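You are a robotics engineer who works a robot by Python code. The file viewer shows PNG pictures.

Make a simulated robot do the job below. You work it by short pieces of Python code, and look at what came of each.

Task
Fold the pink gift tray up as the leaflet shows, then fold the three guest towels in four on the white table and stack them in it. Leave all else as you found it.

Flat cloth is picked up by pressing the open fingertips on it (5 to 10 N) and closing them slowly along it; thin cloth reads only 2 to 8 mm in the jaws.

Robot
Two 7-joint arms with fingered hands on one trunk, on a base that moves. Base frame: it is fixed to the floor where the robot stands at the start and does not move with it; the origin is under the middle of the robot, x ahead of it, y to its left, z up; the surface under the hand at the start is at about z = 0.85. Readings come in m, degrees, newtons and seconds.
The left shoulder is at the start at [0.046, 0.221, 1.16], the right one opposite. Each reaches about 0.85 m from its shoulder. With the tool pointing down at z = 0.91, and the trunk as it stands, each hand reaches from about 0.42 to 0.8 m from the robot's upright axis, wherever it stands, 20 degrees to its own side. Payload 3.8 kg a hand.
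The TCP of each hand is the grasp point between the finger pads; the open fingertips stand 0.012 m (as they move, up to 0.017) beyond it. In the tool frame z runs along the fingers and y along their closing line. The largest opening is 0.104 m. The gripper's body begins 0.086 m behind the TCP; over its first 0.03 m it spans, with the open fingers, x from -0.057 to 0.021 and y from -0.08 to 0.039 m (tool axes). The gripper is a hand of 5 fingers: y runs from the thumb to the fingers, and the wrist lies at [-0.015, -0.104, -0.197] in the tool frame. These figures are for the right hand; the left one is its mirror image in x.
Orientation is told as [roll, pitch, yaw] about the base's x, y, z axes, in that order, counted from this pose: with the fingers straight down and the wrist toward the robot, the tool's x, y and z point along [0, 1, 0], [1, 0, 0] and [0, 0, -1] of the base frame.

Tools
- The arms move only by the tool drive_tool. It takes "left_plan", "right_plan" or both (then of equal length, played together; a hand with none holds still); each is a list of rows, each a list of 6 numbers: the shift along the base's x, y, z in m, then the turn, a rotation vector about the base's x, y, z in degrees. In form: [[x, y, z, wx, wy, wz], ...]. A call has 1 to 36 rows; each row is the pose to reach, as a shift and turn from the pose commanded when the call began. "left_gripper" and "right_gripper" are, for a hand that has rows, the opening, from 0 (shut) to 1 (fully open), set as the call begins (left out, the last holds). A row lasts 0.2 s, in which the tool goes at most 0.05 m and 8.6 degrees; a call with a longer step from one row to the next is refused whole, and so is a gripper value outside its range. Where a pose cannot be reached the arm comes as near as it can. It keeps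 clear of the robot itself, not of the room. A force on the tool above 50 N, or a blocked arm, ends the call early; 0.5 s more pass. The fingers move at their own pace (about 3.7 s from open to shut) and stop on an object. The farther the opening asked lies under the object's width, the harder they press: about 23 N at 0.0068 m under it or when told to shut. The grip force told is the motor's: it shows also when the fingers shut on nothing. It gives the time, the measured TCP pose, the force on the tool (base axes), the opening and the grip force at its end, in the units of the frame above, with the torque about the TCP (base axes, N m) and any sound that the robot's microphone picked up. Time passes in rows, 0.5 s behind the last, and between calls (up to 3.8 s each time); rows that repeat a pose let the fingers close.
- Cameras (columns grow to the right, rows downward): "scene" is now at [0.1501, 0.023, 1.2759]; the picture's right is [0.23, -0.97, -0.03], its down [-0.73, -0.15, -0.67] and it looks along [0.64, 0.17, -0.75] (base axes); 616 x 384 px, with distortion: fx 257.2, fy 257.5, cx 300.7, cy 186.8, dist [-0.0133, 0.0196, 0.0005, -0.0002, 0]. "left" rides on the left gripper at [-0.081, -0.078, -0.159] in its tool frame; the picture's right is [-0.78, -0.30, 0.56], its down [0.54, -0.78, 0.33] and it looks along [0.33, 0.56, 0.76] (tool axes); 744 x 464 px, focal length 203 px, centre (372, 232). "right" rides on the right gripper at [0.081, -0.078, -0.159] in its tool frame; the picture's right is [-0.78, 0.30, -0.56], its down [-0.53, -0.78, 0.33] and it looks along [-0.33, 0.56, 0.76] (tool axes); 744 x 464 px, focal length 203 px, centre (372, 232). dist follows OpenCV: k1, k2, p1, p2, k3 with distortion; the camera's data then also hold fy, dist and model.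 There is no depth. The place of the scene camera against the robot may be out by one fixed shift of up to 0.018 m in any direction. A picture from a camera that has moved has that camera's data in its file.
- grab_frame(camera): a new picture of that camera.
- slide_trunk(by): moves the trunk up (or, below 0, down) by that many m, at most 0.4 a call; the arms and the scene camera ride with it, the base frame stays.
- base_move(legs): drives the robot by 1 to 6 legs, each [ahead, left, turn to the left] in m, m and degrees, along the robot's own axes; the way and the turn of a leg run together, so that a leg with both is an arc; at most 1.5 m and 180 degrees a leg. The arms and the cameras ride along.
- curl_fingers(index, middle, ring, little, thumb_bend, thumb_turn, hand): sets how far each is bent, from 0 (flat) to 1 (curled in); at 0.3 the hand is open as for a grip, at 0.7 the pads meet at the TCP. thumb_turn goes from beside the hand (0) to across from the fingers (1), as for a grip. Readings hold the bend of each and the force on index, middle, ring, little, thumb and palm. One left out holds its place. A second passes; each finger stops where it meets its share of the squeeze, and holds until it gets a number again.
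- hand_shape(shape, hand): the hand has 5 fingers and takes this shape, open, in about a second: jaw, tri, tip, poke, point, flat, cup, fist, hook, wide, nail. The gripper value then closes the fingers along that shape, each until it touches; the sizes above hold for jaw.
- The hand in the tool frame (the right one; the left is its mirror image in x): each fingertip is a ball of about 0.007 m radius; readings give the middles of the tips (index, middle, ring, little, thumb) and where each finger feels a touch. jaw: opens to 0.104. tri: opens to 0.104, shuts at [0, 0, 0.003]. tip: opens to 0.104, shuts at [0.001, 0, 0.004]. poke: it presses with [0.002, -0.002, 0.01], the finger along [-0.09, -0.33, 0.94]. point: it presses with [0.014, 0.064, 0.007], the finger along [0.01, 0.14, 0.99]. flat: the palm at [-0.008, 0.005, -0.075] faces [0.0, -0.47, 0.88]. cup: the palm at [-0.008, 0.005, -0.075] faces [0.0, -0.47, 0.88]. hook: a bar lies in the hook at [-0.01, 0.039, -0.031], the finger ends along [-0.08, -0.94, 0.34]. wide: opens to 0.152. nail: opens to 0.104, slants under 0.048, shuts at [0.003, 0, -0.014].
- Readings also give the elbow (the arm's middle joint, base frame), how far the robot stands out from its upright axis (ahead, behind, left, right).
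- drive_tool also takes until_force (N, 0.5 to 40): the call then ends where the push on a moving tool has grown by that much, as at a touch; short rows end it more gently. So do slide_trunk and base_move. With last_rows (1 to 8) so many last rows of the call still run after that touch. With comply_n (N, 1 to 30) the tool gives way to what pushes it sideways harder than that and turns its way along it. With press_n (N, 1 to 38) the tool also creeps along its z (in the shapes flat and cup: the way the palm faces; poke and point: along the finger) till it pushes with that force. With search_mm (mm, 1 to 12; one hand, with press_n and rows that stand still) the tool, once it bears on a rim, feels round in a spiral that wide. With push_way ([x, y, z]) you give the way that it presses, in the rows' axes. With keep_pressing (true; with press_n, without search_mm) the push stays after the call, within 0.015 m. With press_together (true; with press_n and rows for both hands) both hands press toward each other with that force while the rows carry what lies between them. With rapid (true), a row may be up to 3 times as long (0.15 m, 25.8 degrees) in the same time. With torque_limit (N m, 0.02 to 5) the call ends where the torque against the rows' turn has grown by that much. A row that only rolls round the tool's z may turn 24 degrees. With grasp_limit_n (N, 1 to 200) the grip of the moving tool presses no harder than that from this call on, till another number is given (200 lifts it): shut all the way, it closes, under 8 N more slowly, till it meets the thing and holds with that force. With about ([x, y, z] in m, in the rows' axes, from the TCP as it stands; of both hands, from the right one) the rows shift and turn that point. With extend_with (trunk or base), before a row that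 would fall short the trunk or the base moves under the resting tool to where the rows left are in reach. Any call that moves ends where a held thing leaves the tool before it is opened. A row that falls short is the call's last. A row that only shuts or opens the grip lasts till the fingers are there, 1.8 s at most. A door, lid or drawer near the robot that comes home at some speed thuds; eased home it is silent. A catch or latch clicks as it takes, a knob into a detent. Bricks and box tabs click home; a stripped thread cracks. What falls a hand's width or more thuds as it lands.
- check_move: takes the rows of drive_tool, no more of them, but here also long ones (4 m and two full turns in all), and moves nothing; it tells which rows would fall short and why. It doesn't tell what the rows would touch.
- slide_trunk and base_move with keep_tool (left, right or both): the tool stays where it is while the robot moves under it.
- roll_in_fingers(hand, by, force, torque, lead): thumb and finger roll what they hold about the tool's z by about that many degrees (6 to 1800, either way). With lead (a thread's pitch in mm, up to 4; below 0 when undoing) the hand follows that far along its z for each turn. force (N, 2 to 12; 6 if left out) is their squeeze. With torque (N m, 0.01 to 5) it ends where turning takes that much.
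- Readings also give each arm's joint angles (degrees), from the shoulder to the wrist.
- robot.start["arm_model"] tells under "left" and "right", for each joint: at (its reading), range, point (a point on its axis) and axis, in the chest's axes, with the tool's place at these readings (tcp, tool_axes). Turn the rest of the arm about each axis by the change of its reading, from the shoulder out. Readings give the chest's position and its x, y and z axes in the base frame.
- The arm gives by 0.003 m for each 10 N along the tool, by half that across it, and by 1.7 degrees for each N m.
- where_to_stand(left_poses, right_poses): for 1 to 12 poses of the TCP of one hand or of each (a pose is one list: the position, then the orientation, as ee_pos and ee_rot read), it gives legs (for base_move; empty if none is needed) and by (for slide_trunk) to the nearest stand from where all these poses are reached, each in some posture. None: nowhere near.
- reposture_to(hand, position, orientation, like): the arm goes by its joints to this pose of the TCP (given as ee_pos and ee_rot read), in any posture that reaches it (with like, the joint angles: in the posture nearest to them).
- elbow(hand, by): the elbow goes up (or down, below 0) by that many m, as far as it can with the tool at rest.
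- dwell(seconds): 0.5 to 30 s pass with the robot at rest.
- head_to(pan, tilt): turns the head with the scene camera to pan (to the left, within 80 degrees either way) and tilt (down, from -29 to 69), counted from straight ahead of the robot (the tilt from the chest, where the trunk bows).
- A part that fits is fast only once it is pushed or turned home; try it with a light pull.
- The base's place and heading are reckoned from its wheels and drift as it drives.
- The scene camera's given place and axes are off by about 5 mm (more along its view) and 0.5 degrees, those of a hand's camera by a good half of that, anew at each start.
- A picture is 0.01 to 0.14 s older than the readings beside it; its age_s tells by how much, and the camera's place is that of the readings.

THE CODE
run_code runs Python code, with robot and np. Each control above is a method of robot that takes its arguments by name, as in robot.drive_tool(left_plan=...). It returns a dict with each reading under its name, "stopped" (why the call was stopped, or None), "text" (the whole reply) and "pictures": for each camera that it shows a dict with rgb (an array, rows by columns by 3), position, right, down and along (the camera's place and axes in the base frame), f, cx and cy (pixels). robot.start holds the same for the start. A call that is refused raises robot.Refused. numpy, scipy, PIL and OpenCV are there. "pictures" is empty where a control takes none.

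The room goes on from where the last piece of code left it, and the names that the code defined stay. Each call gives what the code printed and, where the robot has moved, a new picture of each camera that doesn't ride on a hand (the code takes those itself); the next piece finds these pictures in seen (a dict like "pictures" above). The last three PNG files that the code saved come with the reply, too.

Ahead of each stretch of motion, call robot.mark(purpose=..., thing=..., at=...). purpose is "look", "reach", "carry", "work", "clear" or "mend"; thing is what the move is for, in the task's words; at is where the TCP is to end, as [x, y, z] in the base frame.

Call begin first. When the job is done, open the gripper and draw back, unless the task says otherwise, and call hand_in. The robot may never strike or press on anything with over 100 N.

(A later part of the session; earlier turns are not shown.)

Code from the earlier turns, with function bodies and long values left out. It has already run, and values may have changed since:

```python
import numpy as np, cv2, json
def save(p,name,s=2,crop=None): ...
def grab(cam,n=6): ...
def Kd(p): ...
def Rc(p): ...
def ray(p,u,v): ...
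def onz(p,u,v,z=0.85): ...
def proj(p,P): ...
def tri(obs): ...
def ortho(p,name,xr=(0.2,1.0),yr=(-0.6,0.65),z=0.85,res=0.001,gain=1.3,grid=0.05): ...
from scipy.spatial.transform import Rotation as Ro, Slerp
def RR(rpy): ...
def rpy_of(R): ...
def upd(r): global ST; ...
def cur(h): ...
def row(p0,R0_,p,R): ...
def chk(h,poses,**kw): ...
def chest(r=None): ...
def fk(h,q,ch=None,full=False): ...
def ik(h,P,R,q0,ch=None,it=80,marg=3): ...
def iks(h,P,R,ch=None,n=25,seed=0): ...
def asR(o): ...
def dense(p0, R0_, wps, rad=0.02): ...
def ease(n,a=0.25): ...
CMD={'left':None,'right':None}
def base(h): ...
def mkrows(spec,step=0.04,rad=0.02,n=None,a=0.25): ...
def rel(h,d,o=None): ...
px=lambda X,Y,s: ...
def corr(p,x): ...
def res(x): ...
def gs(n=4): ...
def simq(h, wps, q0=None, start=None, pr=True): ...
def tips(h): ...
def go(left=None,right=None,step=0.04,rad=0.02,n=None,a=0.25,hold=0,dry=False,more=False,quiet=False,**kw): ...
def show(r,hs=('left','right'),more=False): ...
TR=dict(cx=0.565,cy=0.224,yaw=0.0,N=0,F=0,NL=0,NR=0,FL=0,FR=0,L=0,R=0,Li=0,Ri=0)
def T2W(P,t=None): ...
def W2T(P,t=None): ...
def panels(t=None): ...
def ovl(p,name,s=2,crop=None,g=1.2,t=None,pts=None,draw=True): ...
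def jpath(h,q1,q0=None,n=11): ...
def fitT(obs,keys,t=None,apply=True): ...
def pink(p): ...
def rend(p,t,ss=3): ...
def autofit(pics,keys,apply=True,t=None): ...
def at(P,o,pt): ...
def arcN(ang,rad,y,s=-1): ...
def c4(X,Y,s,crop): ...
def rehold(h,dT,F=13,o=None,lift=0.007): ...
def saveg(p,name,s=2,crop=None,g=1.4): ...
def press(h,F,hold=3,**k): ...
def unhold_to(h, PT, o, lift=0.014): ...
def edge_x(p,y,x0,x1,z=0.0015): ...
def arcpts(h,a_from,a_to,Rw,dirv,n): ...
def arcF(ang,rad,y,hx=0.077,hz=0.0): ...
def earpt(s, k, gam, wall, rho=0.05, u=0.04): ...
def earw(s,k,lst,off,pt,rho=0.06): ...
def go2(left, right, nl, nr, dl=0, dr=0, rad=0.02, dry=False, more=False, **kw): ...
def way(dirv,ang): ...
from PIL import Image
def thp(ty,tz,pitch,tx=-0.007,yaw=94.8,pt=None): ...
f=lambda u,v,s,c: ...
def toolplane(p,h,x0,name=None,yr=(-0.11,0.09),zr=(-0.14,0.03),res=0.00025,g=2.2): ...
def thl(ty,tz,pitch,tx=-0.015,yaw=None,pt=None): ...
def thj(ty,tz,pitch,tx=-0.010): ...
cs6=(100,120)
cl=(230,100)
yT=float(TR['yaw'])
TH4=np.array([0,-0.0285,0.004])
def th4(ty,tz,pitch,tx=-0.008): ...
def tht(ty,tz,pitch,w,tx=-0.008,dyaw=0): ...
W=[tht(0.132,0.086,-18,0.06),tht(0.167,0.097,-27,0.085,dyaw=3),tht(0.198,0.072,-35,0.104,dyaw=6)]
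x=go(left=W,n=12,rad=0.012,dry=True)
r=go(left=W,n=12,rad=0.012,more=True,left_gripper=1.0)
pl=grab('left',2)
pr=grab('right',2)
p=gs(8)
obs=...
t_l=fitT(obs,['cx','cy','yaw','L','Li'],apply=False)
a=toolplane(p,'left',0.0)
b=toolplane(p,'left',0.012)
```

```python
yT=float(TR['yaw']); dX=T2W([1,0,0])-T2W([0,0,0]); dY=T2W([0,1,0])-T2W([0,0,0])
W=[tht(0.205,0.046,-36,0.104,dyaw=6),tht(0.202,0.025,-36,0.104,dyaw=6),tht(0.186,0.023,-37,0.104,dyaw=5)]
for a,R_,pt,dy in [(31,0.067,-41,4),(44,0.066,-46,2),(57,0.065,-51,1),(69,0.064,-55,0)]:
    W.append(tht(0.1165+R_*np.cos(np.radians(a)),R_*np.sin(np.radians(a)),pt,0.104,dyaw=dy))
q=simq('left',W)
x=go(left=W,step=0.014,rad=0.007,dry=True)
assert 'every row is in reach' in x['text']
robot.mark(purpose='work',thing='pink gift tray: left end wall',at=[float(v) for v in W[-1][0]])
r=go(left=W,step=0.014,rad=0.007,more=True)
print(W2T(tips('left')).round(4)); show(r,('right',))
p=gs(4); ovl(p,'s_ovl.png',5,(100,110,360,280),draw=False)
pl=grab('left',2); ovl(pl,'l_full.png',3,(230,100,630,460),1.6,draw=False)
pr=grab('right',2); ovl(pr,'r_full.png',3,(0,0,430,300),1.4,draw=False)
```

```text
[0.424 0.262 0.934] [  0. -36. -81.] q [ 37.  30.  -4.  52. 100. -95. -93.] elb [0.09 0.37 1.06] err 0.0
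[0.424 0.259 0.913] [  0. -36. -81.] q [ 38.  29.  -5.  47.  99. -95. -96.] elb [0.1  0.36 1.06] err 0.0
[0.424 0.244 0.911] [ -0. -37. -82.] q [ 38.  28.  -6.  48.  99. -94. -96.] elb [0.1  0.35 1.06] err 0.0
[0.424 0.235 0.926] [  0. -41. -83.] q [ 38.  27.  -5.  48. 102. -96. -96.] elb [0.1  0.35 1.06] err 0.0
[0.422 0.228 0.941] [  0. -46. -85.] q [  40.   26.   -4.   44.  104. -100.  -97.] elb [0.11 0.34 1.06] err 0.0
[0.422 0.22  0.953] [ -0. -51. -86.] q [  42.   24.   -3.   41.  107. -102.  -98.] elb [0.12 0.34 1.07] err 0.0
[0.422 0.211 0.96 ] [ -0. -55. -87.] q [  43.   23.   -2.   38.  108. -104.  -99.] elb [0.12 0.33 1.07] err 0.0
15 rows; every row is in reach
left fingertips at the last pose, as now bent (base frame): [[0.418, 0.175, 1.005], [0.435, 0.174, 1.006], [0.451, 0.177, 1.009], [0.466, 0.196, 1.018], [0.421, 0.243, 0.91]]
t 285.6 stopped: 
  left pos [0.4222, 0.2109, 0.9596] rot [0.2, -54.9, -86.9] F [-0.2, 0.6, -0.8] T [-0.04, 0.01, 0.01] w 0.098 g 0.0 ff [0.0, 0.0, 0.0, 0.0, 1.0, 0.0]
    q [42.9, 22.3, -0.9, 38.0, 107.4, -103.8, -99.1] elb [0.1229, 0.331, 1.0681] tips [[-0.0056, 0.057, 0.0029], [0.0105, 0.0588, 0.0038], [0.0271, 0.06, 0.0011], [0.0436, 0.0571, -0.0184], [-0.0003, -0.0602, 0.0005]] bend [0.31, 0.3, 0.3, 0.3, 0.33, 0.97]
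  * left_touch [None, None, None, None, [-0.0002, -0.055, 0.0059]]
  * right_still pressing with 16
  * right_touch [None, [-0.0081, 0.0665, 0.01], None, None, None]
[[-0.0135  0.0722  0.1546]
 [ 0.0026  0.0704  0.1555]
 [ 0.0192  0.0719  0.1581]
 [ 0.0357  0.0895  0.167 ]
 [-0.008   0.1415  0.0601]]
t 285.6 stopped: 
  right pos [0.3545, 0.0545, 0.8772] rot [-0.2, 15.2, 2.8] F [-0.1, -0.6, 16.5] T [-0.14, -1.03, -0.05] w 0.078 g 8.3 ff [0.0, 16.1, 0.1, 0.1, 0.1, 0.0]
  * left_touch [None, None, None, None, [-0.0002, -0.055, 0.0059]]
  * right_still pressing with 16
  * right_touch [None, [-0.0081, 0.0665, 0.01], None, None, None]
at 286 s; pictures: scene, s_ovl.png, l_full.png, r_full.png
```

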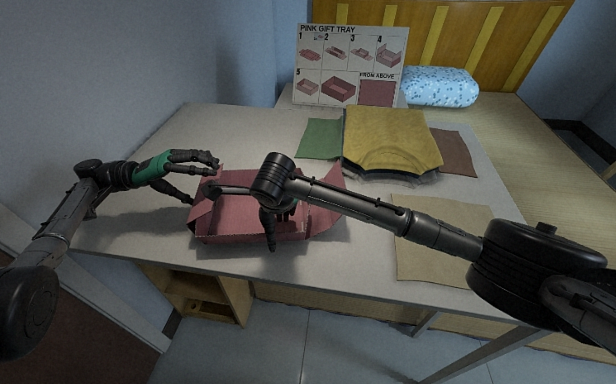

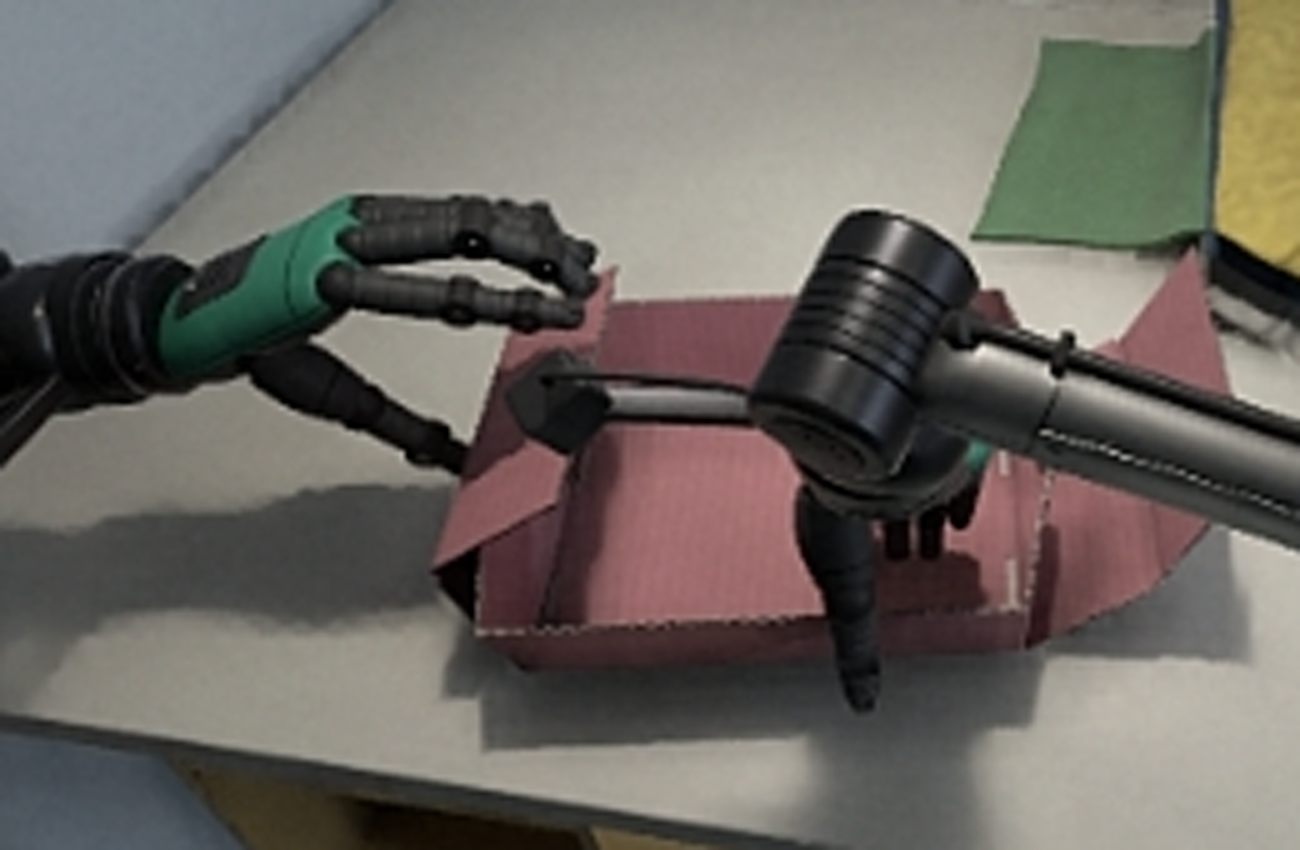

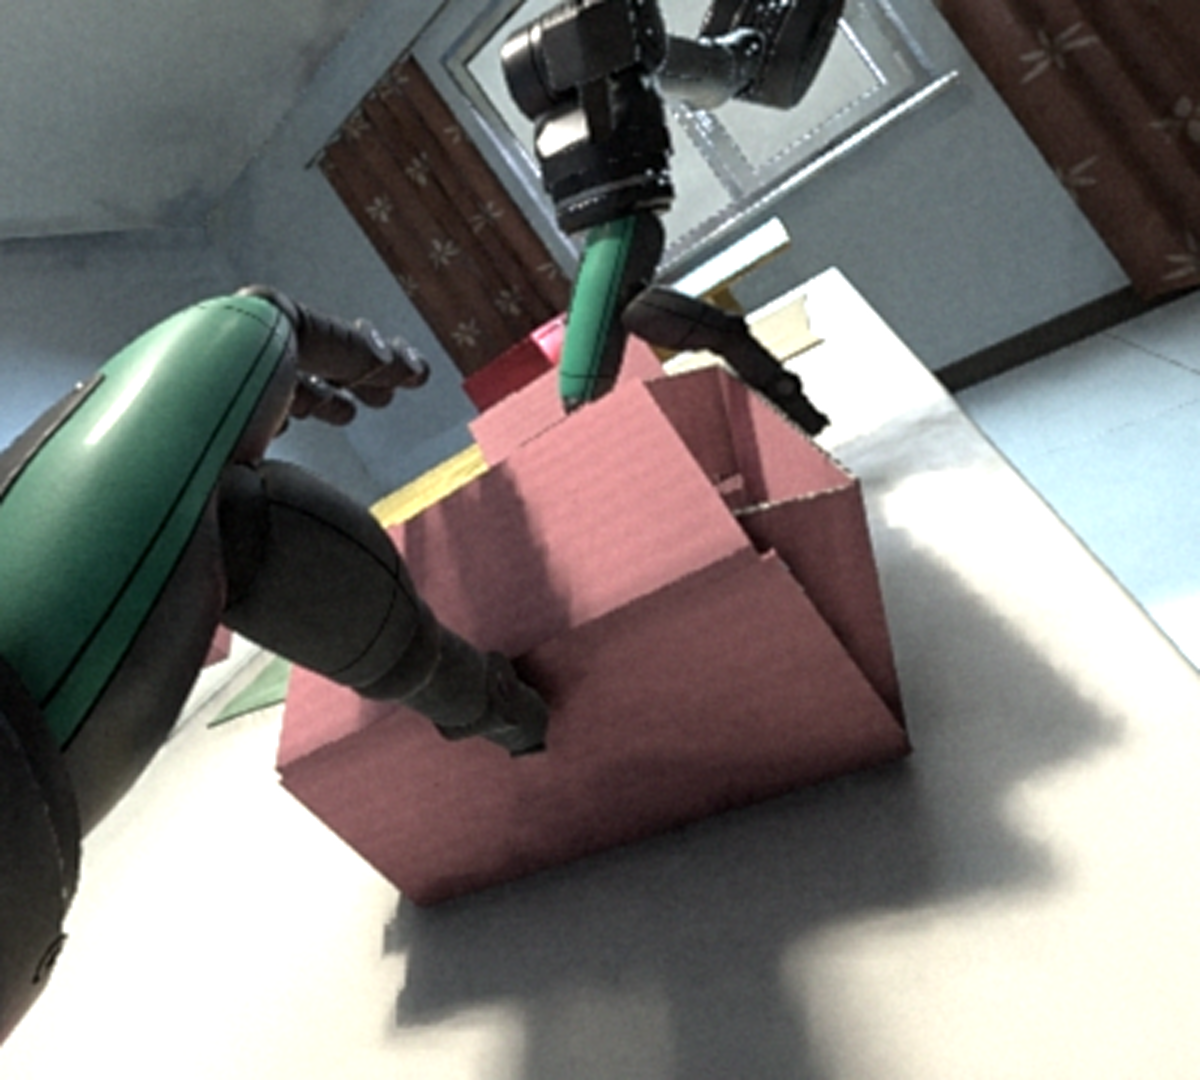

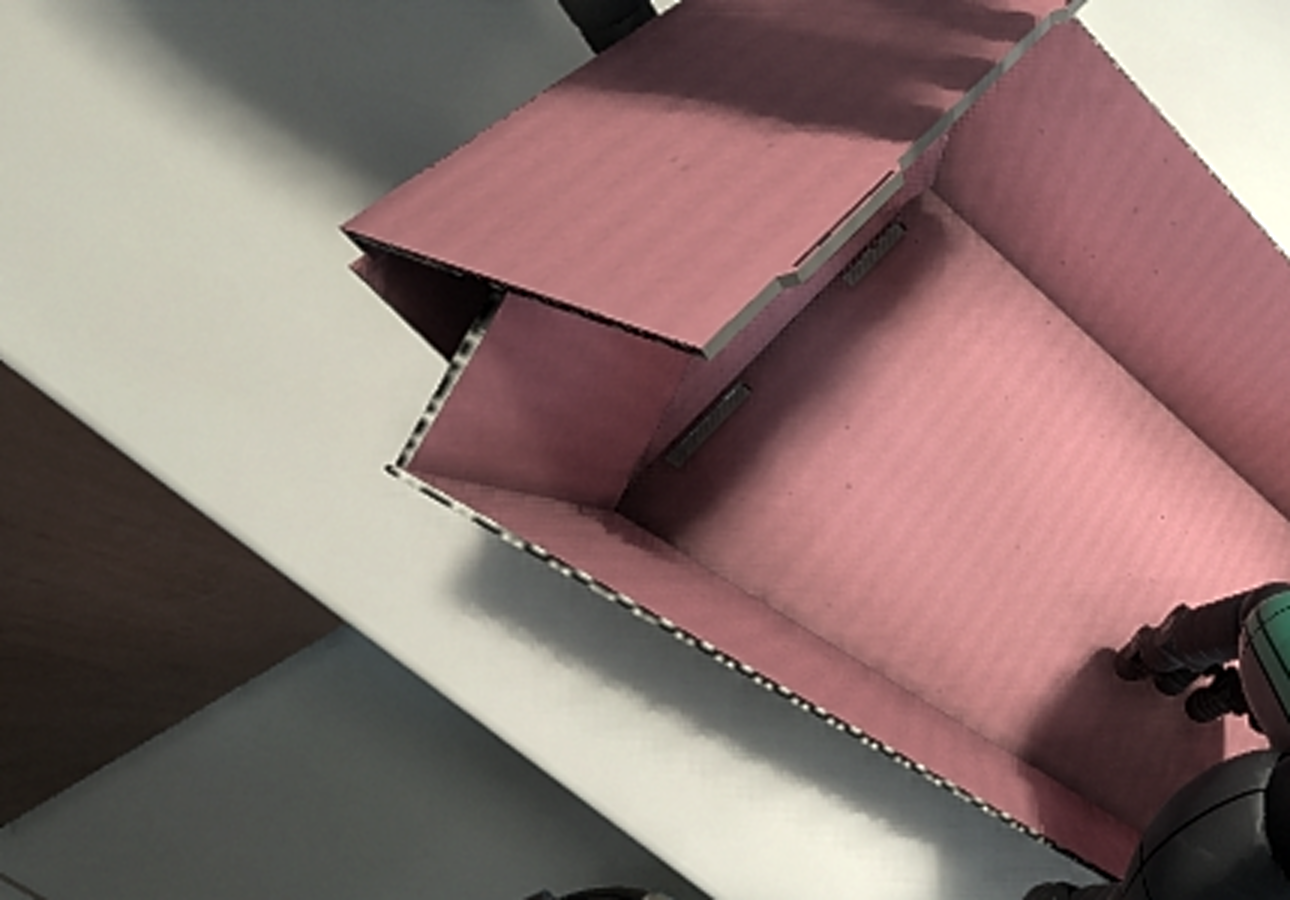

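```python
from scipy.interpolate import PchipInterpolator
def goposes(h,poses,dry=False,more=True,**kw):
    # one pose per row
    p0,R0=base(h); rows=[[float(v) for v in np.r_[np.array(p_)-p0,Ro.from_matrix(asR(o)@R0.T).as_rotvec(degrees=True)]] for p_,o in poses]
    if dry:
        x=robot.check_move(**{h+'_plan':rows}); print(x['text']); return x
    r=upd(robot.drive_tool(**{h+'_plan':rows},**kw))
    CMD[h]=(np.array(poses[-1][0]),asR(poses[-1][1])) if (not r['stopped'] and 'press_n' not in kw) else None
    show(r,(h,),more); return r
def rollrows(h,keys,w0,w1,tx=-0.008,rate=0.028):
    # keys: (row, thumb distance from the tray's middle, thumb height, pitch)
    K=np.array(keys,float); F=PchipInterpolator(K[:,0],K[:,1:]); s=1 if h=='left' else -1; out=[]
    for i in range(1,int(K[-1,0])+1):
        ty,tz,pt=F(i); w=w0+np.sign(w1-w0)*min(abs(w1-w0),rate*0.2*(i+0.5))
        out.append(at(T2W([tx,s*ty,tz]),[0,pt,yT-s*90],[0,-(w/2+0.0078),0.003]))
    return out
PS=rollrows('left',[(0,0.1402,0.0597,-55),(10,0.137,0.057,-49),(16,0.126,0.055,-31),(21,0.1245,0.049,-13),(23,0.1245,0.046,-9)],0.104,0.0416)
x=goposes('left',PS,dry=True); assert 'every row is in reach' in x['text']
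robot.mark(purpose='work',thing='pink gift tray: left inner wall',at=[float(v) for v in PS[-1][0]])
r=goposes('left',PS,left_gripper=0.40)
print(W2T(tips('left')).round(4)); show(r,('right',))
p=gs(4); ovl(p,'s_ovl.png',5,(100,110,360,280),draw=False)
pl=grab('left',2); ovl(pl,'l_full.png',3,(230,100,630,460),1.6,draw=False)
pr=grab('right',2); ovl(pr,'r_full.png',3,(0,0,430,300),1.4,draw=False)
```

```text
every row is in reach
left fingertips at the last pose, as now bent (base frame): [[0.42, 0.142, 0.909], [0.437, 0.141, 0.909], [0.453, 0.142, 0.912], [0.469, 0.149, 0.931], [0.42, 0.258, 0.893]]
t 290.2 stopped: stopped in row 19 (left hand): the held thing left the tool; the commanded pose is now the measured one
  left pos [0.4236, 0.2013, 0.9206] rot [0.3, -23.4, -87.0] F [-0.7, -1.7, 3.7] T [-0.13, -0.02, -0.04] w 0.0439 g 0.0 ff [1.6, 2.8, 0.1, 0.0, 0.1, 0.0]
    q [38.3, 27.6, -13.7, 61.5, 90.8, -91.2, -85.7] elb [0.102, 0.35, 1.0592] tips [[-0.006, 0.0278, 0.0033], [0.0107, 0.032, 0.0046], [0.0282, 0.029, -0.0003], [0.0431, 0.0321, -0.0121], [-0.0006, -0.0295, 0.0032]] bend [0.54, 0.51, 0.54, 0.54, 0.53, 1.0]
  * left_touch [[-0.0089, 0.028, 0.0107], [0.0113, 0.0301, 0.0122], None, None, None]
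  * right_still pressing with 16
  * right_touch [None, [-0.0104, 0.0667, 0.0098], None, None, None]
[[-0.013   0.0709  0.0786]
 [ 0.0036  0.0664  0.0791]
 [ 0.0211  0.0711  0.0825]
 [ 0.036   0.0729  0.0947]
 [-0.0074  0.1235  0.0559]]
t 290.2 stopped: stopped in row 19 (left hand): the held thing left the tool; the commanded pose is now the measured one
  right pos [0.3541, 0.0542, 0.8772] rot [-0.1, 15.3, 2.9] F [0.1, 0.0, 15.9] T [-0.11, -0.96, 0.0] w 0.078 g 7.8 ff [0.0, 15.5, 0.0, 0.1, 0.0, 0.0]
  * left_touch [[-0.0089, 0.028, 0.0107], [0.0113, 0.0301, 0.0122], None, None, None]
  * right_still pressing with 16
  * right_touch [None, [-0.0104, 0.0667, 0.0098], None, None, None]
at 290 s; pictures: scene, s_ovl.png, l_full.png, r_full.png
```

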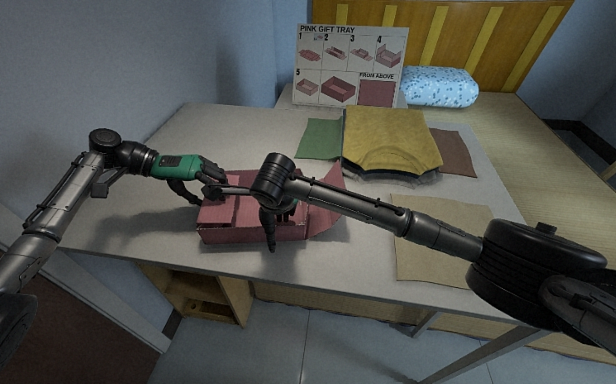

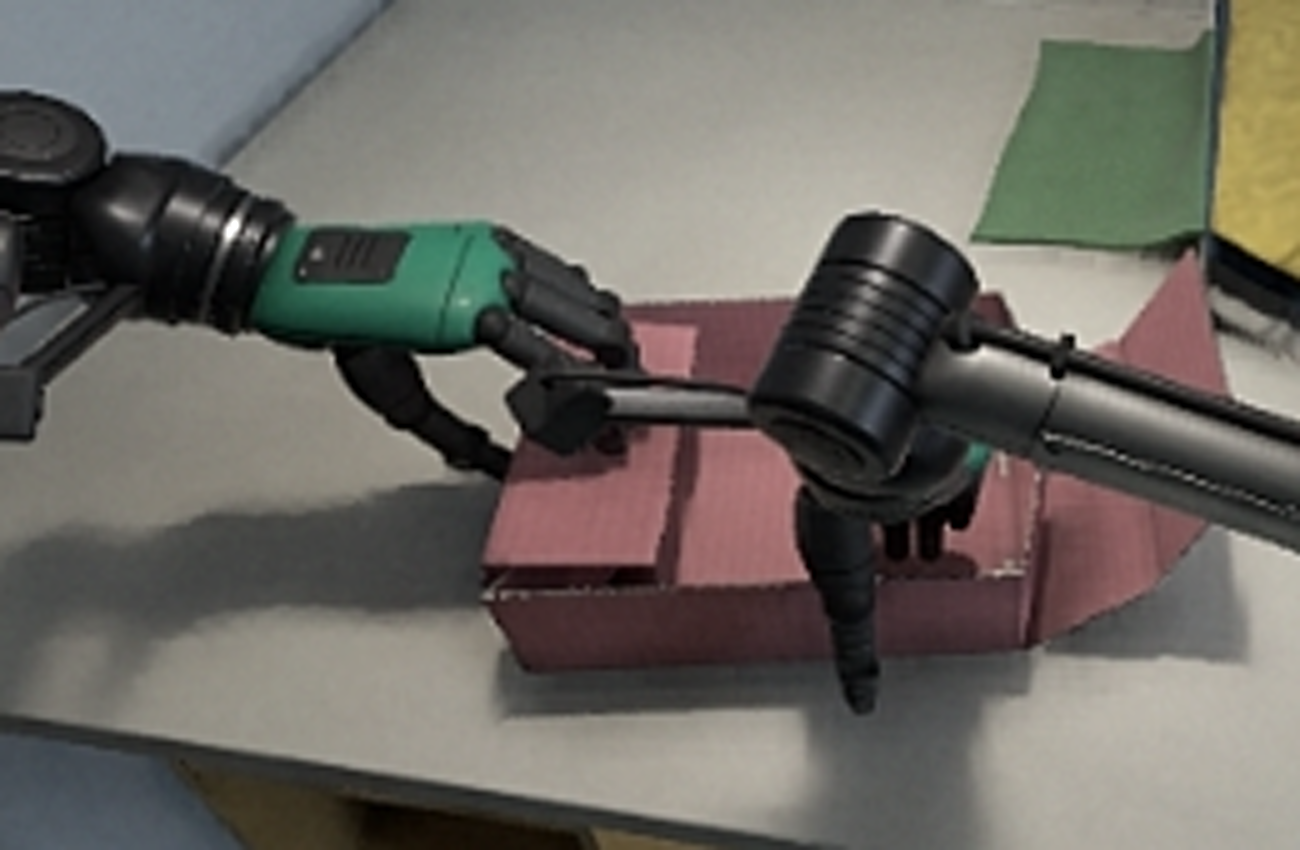

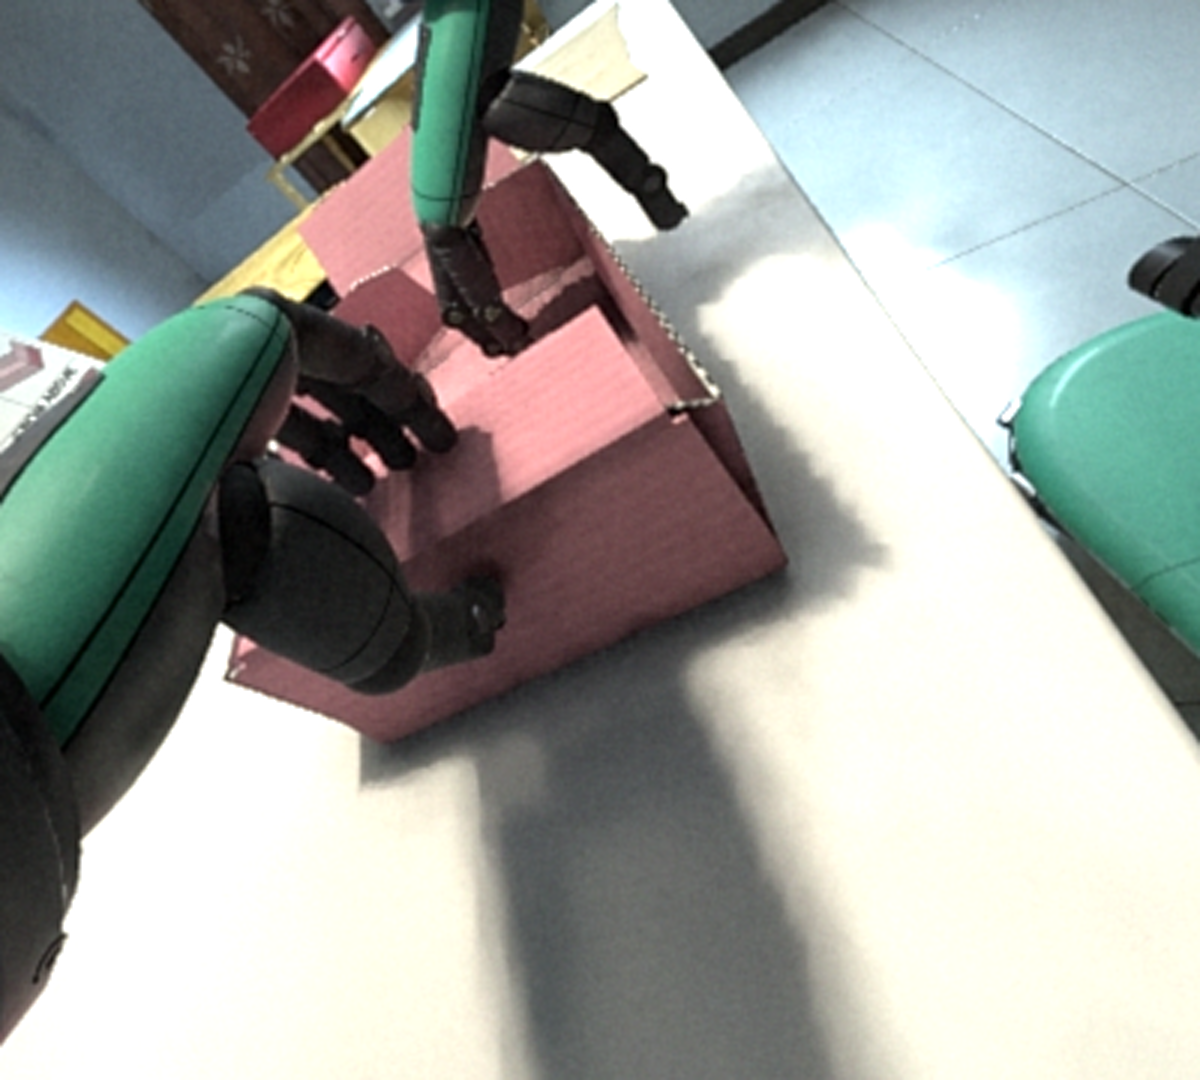

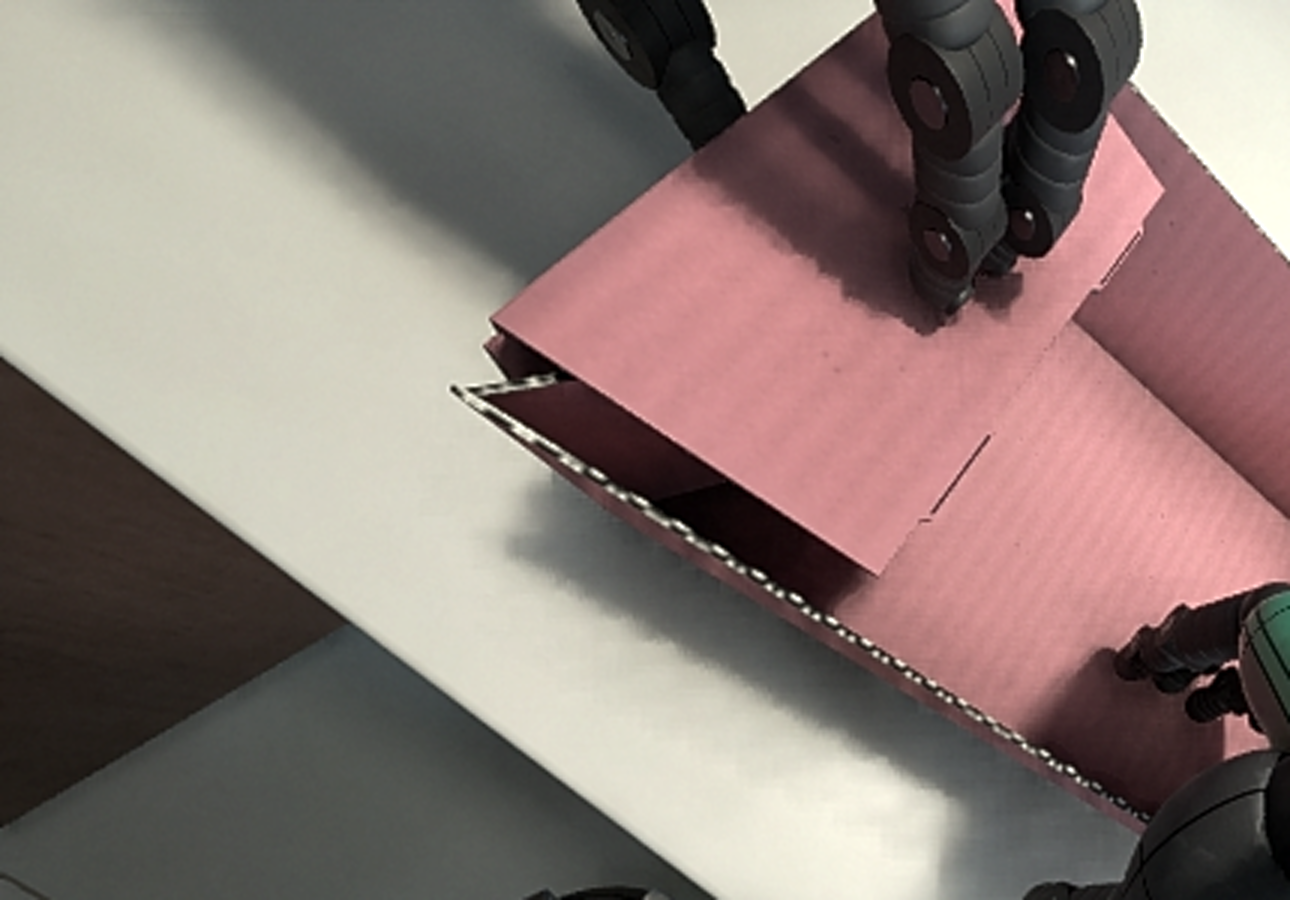

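```python
p=gs(8); pr=grab('right',6); cs5=(100,110); cr0=(0,0)
obs=[(p,f(483,567,5,cs5),'Li',3),(p,f(654,567,5,cs5),'Li',2),(p,f(697,327,5,cs5),'Li',1),(p,f(484,597,5,cs5),'N',1),(p,f(528,671,5,cs5),'base',3),(p,f(1026,648,5,cs5),'base',2),(p,f(1024,574,5,cs5),'N',2),(p,f(1001,293,5,cs5),'F',2),(p,f(1191,250,5,cs5),'Ri',1),(p,f(1160,581,5,cs5),'R',2)]
TR['L']=90;TR['Li']=90
t_s=fitT(obs,['cx','cy','yaw','N','F','L','Li','R','Ri'])
obs=[(pr,f(492,320,3,cr0),'Li',3),(pr,f(879,576,3,cr0),'Li',2),(pr,f(1164,189,3,cr0),'Li',1),(pr,f(452,387,3,cr0),'N',1),(pr,f(484,346,3,cr0),'L',2)]
t_r=dict(TR); t_r['cy']-=0.004
t_r=fitT(obs,['cx','cy','N','L','Li'],t=t_r,apply=False)
t_r['NL']=125
ovl(pr,'r_full.png',5,(120,70,400,260),2.2,t=t_r)
saveg(p,'a.png',12,(180,195,270,250),1.9)
print(W2T(tips('right')).round(4))
```

```text
{'cx': np.float64(0.4355), 'cy': np.float64(0.1046), 'yaw': np.float64(3.7481), 'N': np.float64(81.3466), 'F': np.float64(81.6086), 'L': np.float64(85.8828), 'Li': np.float64(100.8544), 'R': np.float64(33.5446), 'Ri': np.float64(30.8307)} res [-0.1 -0.7  0.2  0.1 -0.2 -0.1 -0.9  0.4  0.3  0.4 -0.3 -0.3  0.6 -0.6
  0.1 -0.   0.5 -1.3 -0.2  1.3]
{'cx': np.float64(0.4386), 'cy': np.float64(0.1021), 'N': np.float64(82.4658), 'L': np.float64(86.605), 'Li': np.float64(105.9374)} res [ 4.2 -0.1  3.6  7.3  1.7  0.9  0.4  0.4 -6.3 -6.6]
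[[-0.0293 -0.04    0.0091]
 [-0.0227 -0.0579  0.0085]
 [-0.0277 -0.0737  0.0107]
 [-0.0263 -0.0887  0.0305]
 [-0.1187 -0.0418  0.0326]]
at 290 s; pictures: r_full.png, a.png
```

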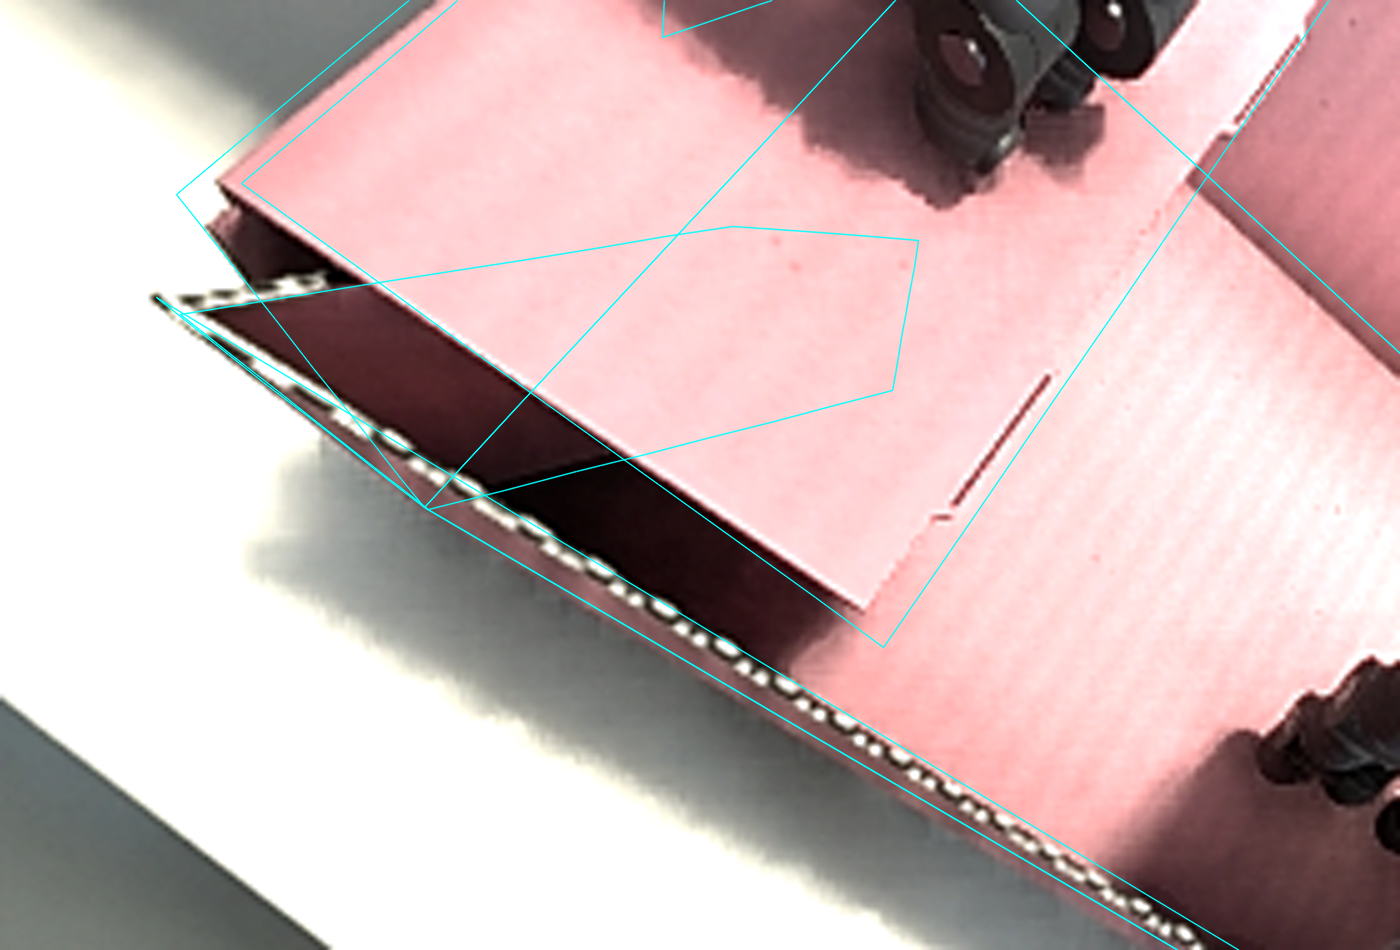

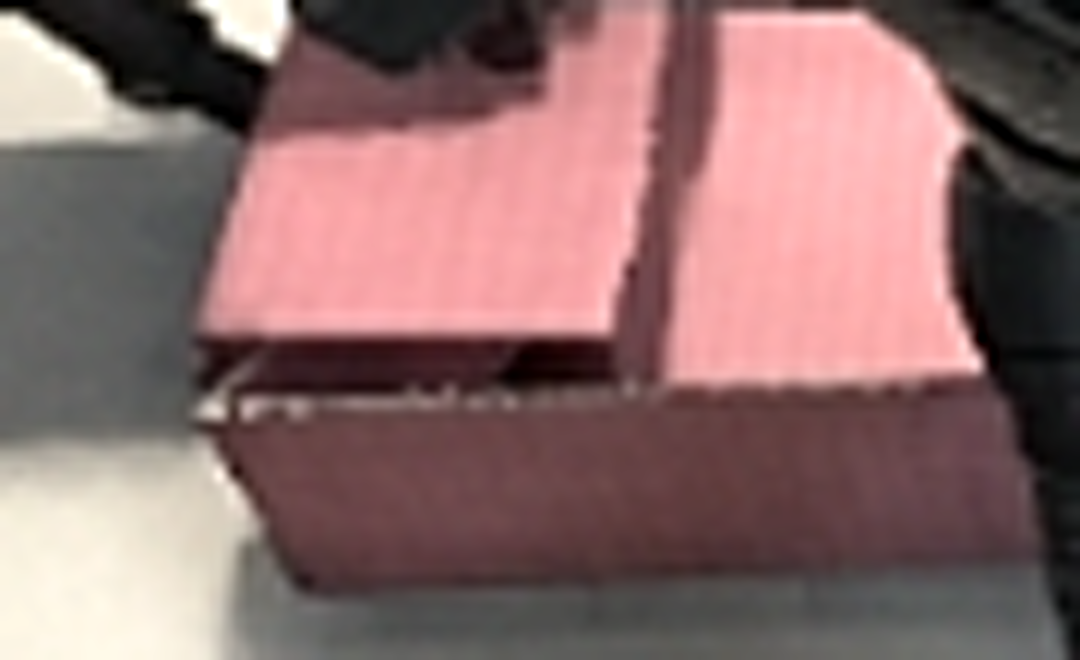

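```python
yT=float(TR['yaw']); dX=T2W([1,0,0])-T2W([0,0,0]); dY=T2W([0,1,0])-T2W([0,0,0])
CMD['left']=None
W=[tht(0.127,0.057,-45,0.0416)]
robot.mark(purpose='mend',thing='pink gift tray: near left ear',at=[float(v) for v in W[-1][0]])
r=go(left=W,n=5)
r=upd(robot.curl_fingers(thumb_bend=0.70,hand='right')); show(r,('right',),True)
print(W2T(tips('right')).round(4))
p=gs(4); ovl(p,'s_ovl.png',5,(100,110,360,280),draw=False)
pr=grab('right',3); ovl(pr,'r_full.png',4,(100,20,420,280),2.0,draw=False)
```

```text
t 291.7 stopped: 
  left pos [0.4201, 0.2139, 0.9275] rot [0.0, -44.9, -86.2] F [0.4, 0.4, -1.2] T [-0.08, 0.01, -0.04] w 0.0416 g 0.0 ff [0.1, 0.1, 0.0, 0.0, 1.0, 0.0]
  * left_touch [None, None, None, None, [0.0002, -0.0228, 0.0073]]
  * right_still pressing with 16
  * right_touch [None, [-0.0085, 0.0678, 0.0096], None, None, None]
t 293.0 stopped: 
  right pos [0.3541, 0.0546, 0.8771] rot [-0.2, 15.2, 2.9] F [-0.6, -0.4, 16.9] T [-0.18, -1.02, -0.06] w 0.0489 g 8.3 ff [0.0, 16.7, 0.0, 0.0, 0.2, 0.0]
    q [55.9, 12.6, -73.8, 87.5, 34.1, -85.1, 65.3] elb [0.162, -0.258, 1.0878] tips [[0.0058, 0.0579, 0.0029], [-0.012, 0.0647, 0.0017], [-0.0279, 0.0595, 0.0009], [-0.0429, 0.0559, -0.0186], [0.0024, -0.0055, 0.0016]] bend [0.31, 0.27, 0.3, 0.31, 0.73, 1.0]
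  * left_mean force [0.23, 0.31, -1.01]
  * left_touch [None, None, None, None, [-0.0001, -0.0232, 0.0073]]
  * right_mean force [-1.09, -0.8, 16.52]
  * right_touch [None, [-0.0083, 0.0666, 0.0103], None, None, None]
[[-0.0293 -0.0396  0.0091]
 [-0.0226 -0.0575  0.0085]
 [-0.0277 -0.0733  0.0107]
 [-0.0262 -0.0883  0.0305]
 [-0.0901 -0.0421  0.027 ]]
at 294 s; pictures: scene, s_ovl.png, r_full.png
```

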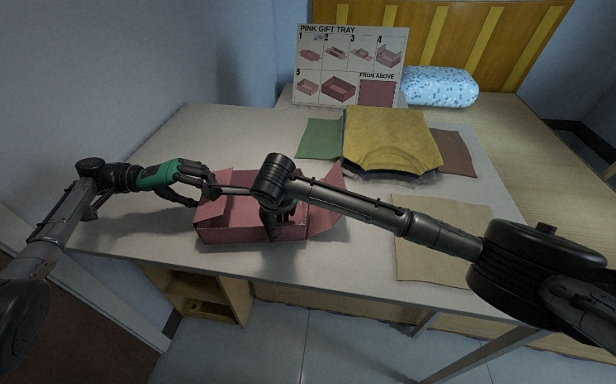

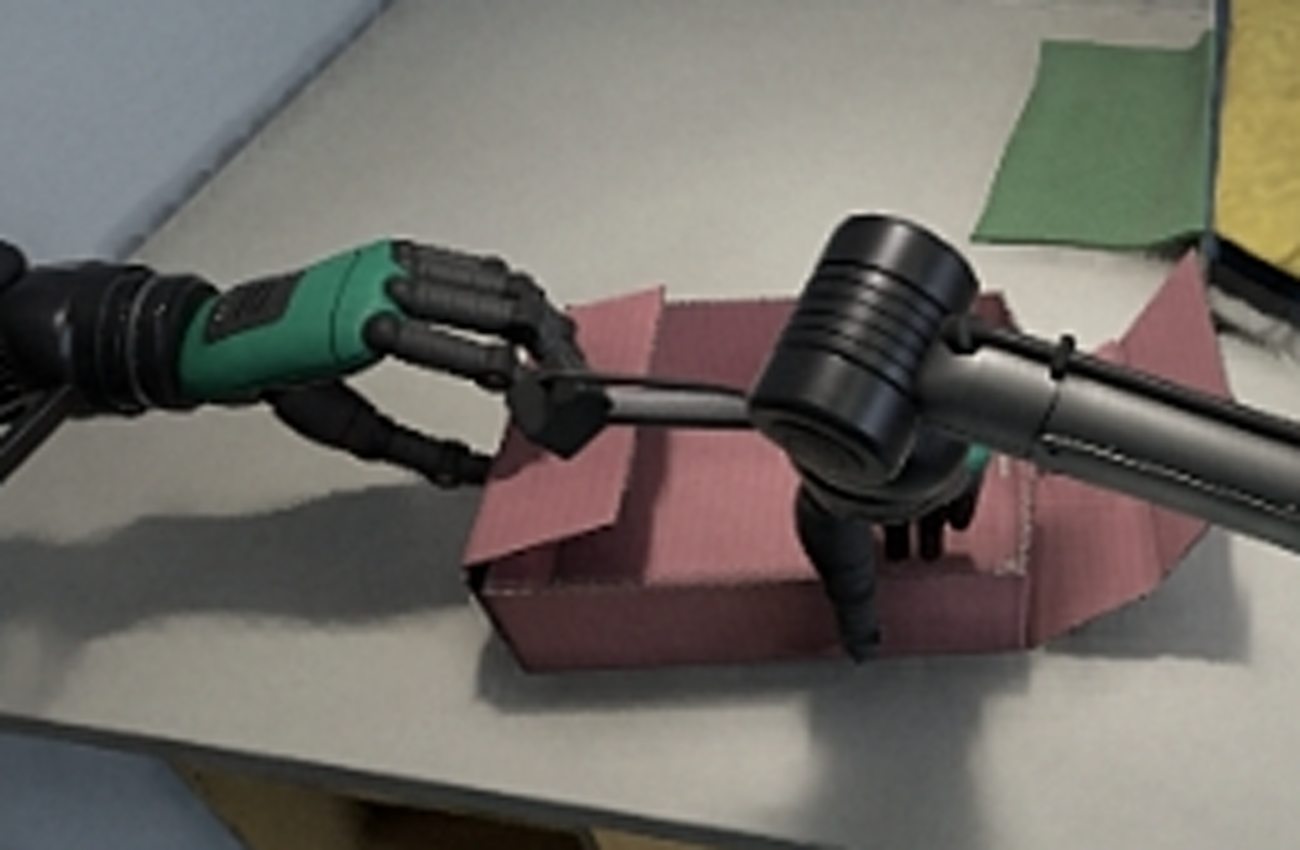

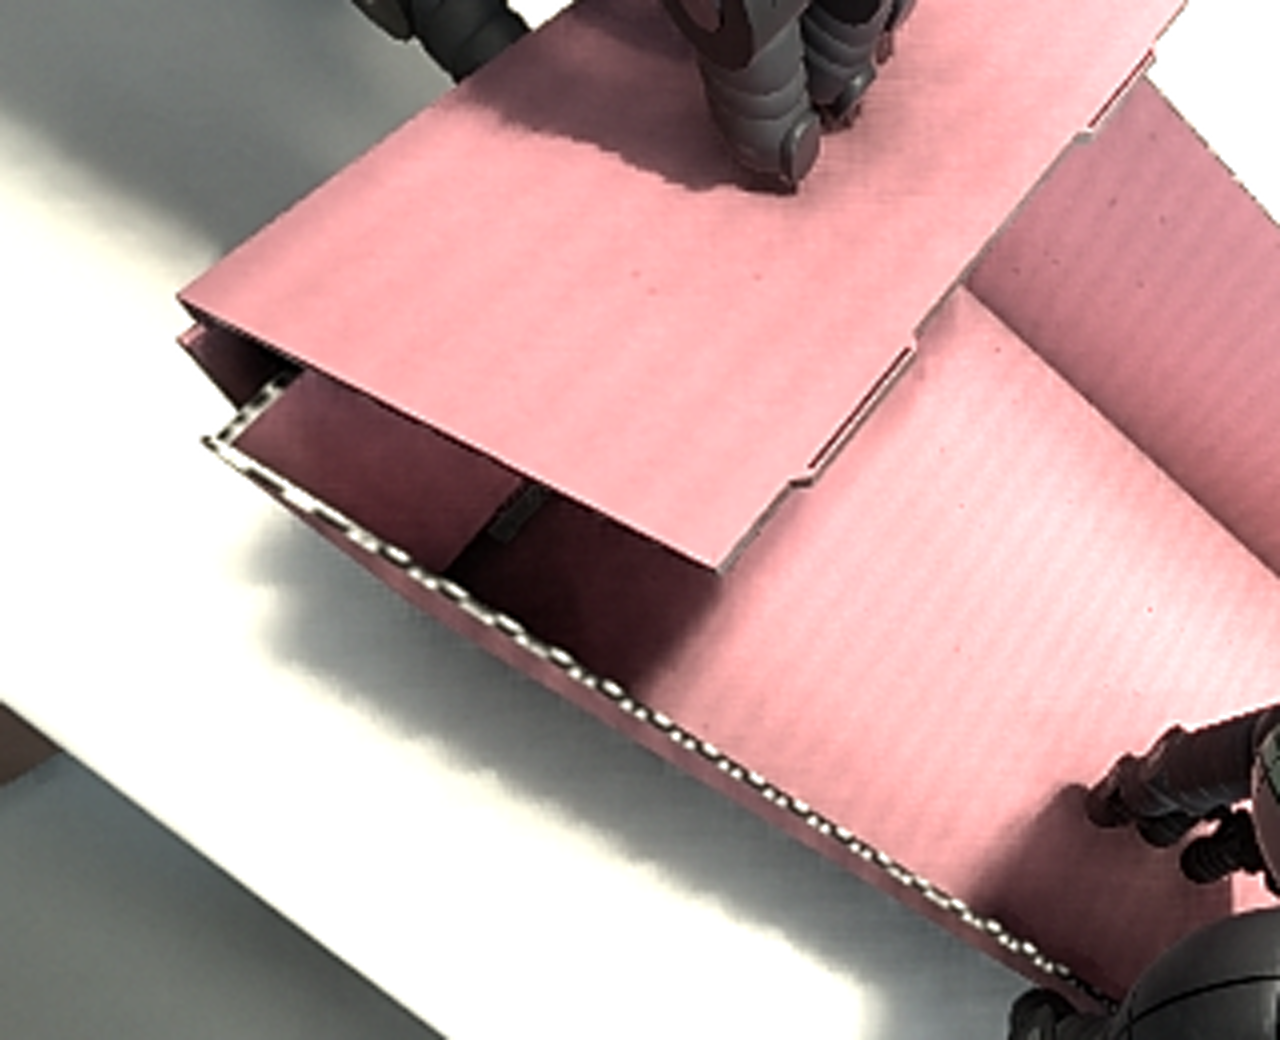

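```python
robot.mark(purpose='work',thing='pink gift tray: near wall held upright',at=[float(v) for v in cur('right')[0]])
r=upd(robot.curl_fingers(thumb_bend=0.75,hand='right')); show(r,('right',),True)
CMD['right']=None
r=press('right',16,hold=1)
PS=rollrows('left',[(0,0.127,0.057,-45),(4,0.1185,0.056,-43),(9,0.118,0.053,-26),(13,0.118,0.049,-14)],0.0416,0.0416)
robot.mark(purpose='work',thing='pink gift tray: left inner wall',at=[float(v) for v in PS[-1][0]])
if not r['stopped']:
    r=goposes('left',PS)
print(W2T(tips('left')).round(4)); show(r,('right',))
p=gs(4); ovl(p,'s_ovl.png',5,(100,110,360,280),draw=False)
pl=grab('left',2); ovl(pl,'l_full.png',3,(230,100,630,460),1.6,draw=False)
pr=grab('right',3); ovl(pr,'r_full.png',4,(100,20,420,280),2.0,draw=False)
```

```text
t 294.5 stopped: 
  right pos [0.3516, 0.0545, 0.8766] rot [-0.2, 15.1, 3.0] F [-6.5, -1.8, 17.6] T [-0.14, -1.22, 0.0] w 0.0408 g 13.3 ff [0.0, 18.0, 0.0, 0.0, 7.6, 0.0]
    q [55.8, 12.8, -73.9, 87.8, 34.0, -85.1, 65.4] elb [0.1621, -0.258, 1.0869] tips [[0.0058, 0.0579, 0.0029], [-0.0119, 0.0667, 0.0018], [-0.0279, 0.0595, 0.0009], [-0.0429, 0.0559, -0.0186], [0.0037, 0.0023, -0.0005]] bend [0.31, 0.26, 0.3, 0.31, 0.78, 1.0]
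  * left_mean force [0.39, 0.33, -0.59]
  * left_touch [None, None, None, None, [0.0005, -0.0235, 0.0081]]
  * right_mean force [-4.55, -1.69, 16.77]
  * right_touch [None, [-0.0083, 0.0705, 0.0092], None, None, [0.0039, 0.0077, -0.0021]]
t 295.3 stopped: 
  right pos [0.3513, 0.0542, 0.8767] rot [-0.2, 15.1, 3.0] F [-5.9, -1.2, 16.0] T [-0.12, -1.15, 0.03] w 0.0406 g 12.0 ff [0.0, 17.1, 0.0, 0.1, 7.2, 0.0]
  * left_mean force [0.24, 0.11, -0.62]
  * left_touch [None, None, None, None, [0.0001, -0.023, 0.0091]]
  * right_mean force [-6.07, -1.55, 16.64]
  * right_still pressing with 16
  * right_touch [None, [-0.0101, 0.0714, 0.0089], None, None, [0.0041, 0.0076, -0.0023]]
t 298.3 stopped: 
  left pos [0.4215, 0.1974, 0.9102] rot [0.2, -13.9, -86.1] F [-0.9, 3.3, 4.4] T [-0.03, -0.03, -0.01] w 0.0439 g 0.1 ff [0.6, 2.9, 0.1, 0.0, 3.8, 0.0]
    q [37.8, 28.2, -17.1, 67.5, 83.2, -88.9, -79.6] elb [0.0991, 0.3509, 1.058] tips [[-0.006, 0.0278, 0.0033], [0.0109, 0.0292, 0.0024], [0.0274, 0.0288, 0.0002], [0.0431, 0.0321, -0.0121], [-0.0007, -0.0299, 0.0024]] bend [0.54, 0.54, 0.54, 0.54, 0.52, 1.0]
  * left_touch [[-0.0067, 0.0234, 0.0085], [0.0151, 0.0268, 0.011], None, None, [-0.0015, -0.0237, 0.0043]]
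  * right_still pressing with 16
  * right_touch [None, [-0.0081, 0.0713, 0.0093], None, None, [0.0043, 0.0083, -0.0019]]
[[-0.0138  0.0657  0.0637]
 [ 0.0031  0.0646  0.0649]
 [ 0.0196  0.0656  0.067 ]
 [ 0.0353  0.0654  0.0798]
 [-0.0086  0.122   0.0507]]
t 298.3 stopped: 
  right pos [0.3515, 0.0545, 0.8768] rot [-0.2, 15.2, 3.0] F [-5.5, -1.6, 15.0] T [-0.16, -1.11, -0.01] w 0.0406 g 11.2 ff [0.1, 16.5, 0.1, 0.1, 6.9, 0.0]
  * left_touch [[-0.0067, 0.0234, 0.0085], [0.0151, 0.0268, 0.011], None, None, [-0.0015, -0.0237, 0.0043]]
  * right_still pressing with 16
  * right_touch [None, [-0.0081, 0.0713, 0.0093], None, None, [0.0043, 0.0083, -0.0019]]
at 298 s; pictures: scene, s_ovl.png, l_full.png, r_full.png
```

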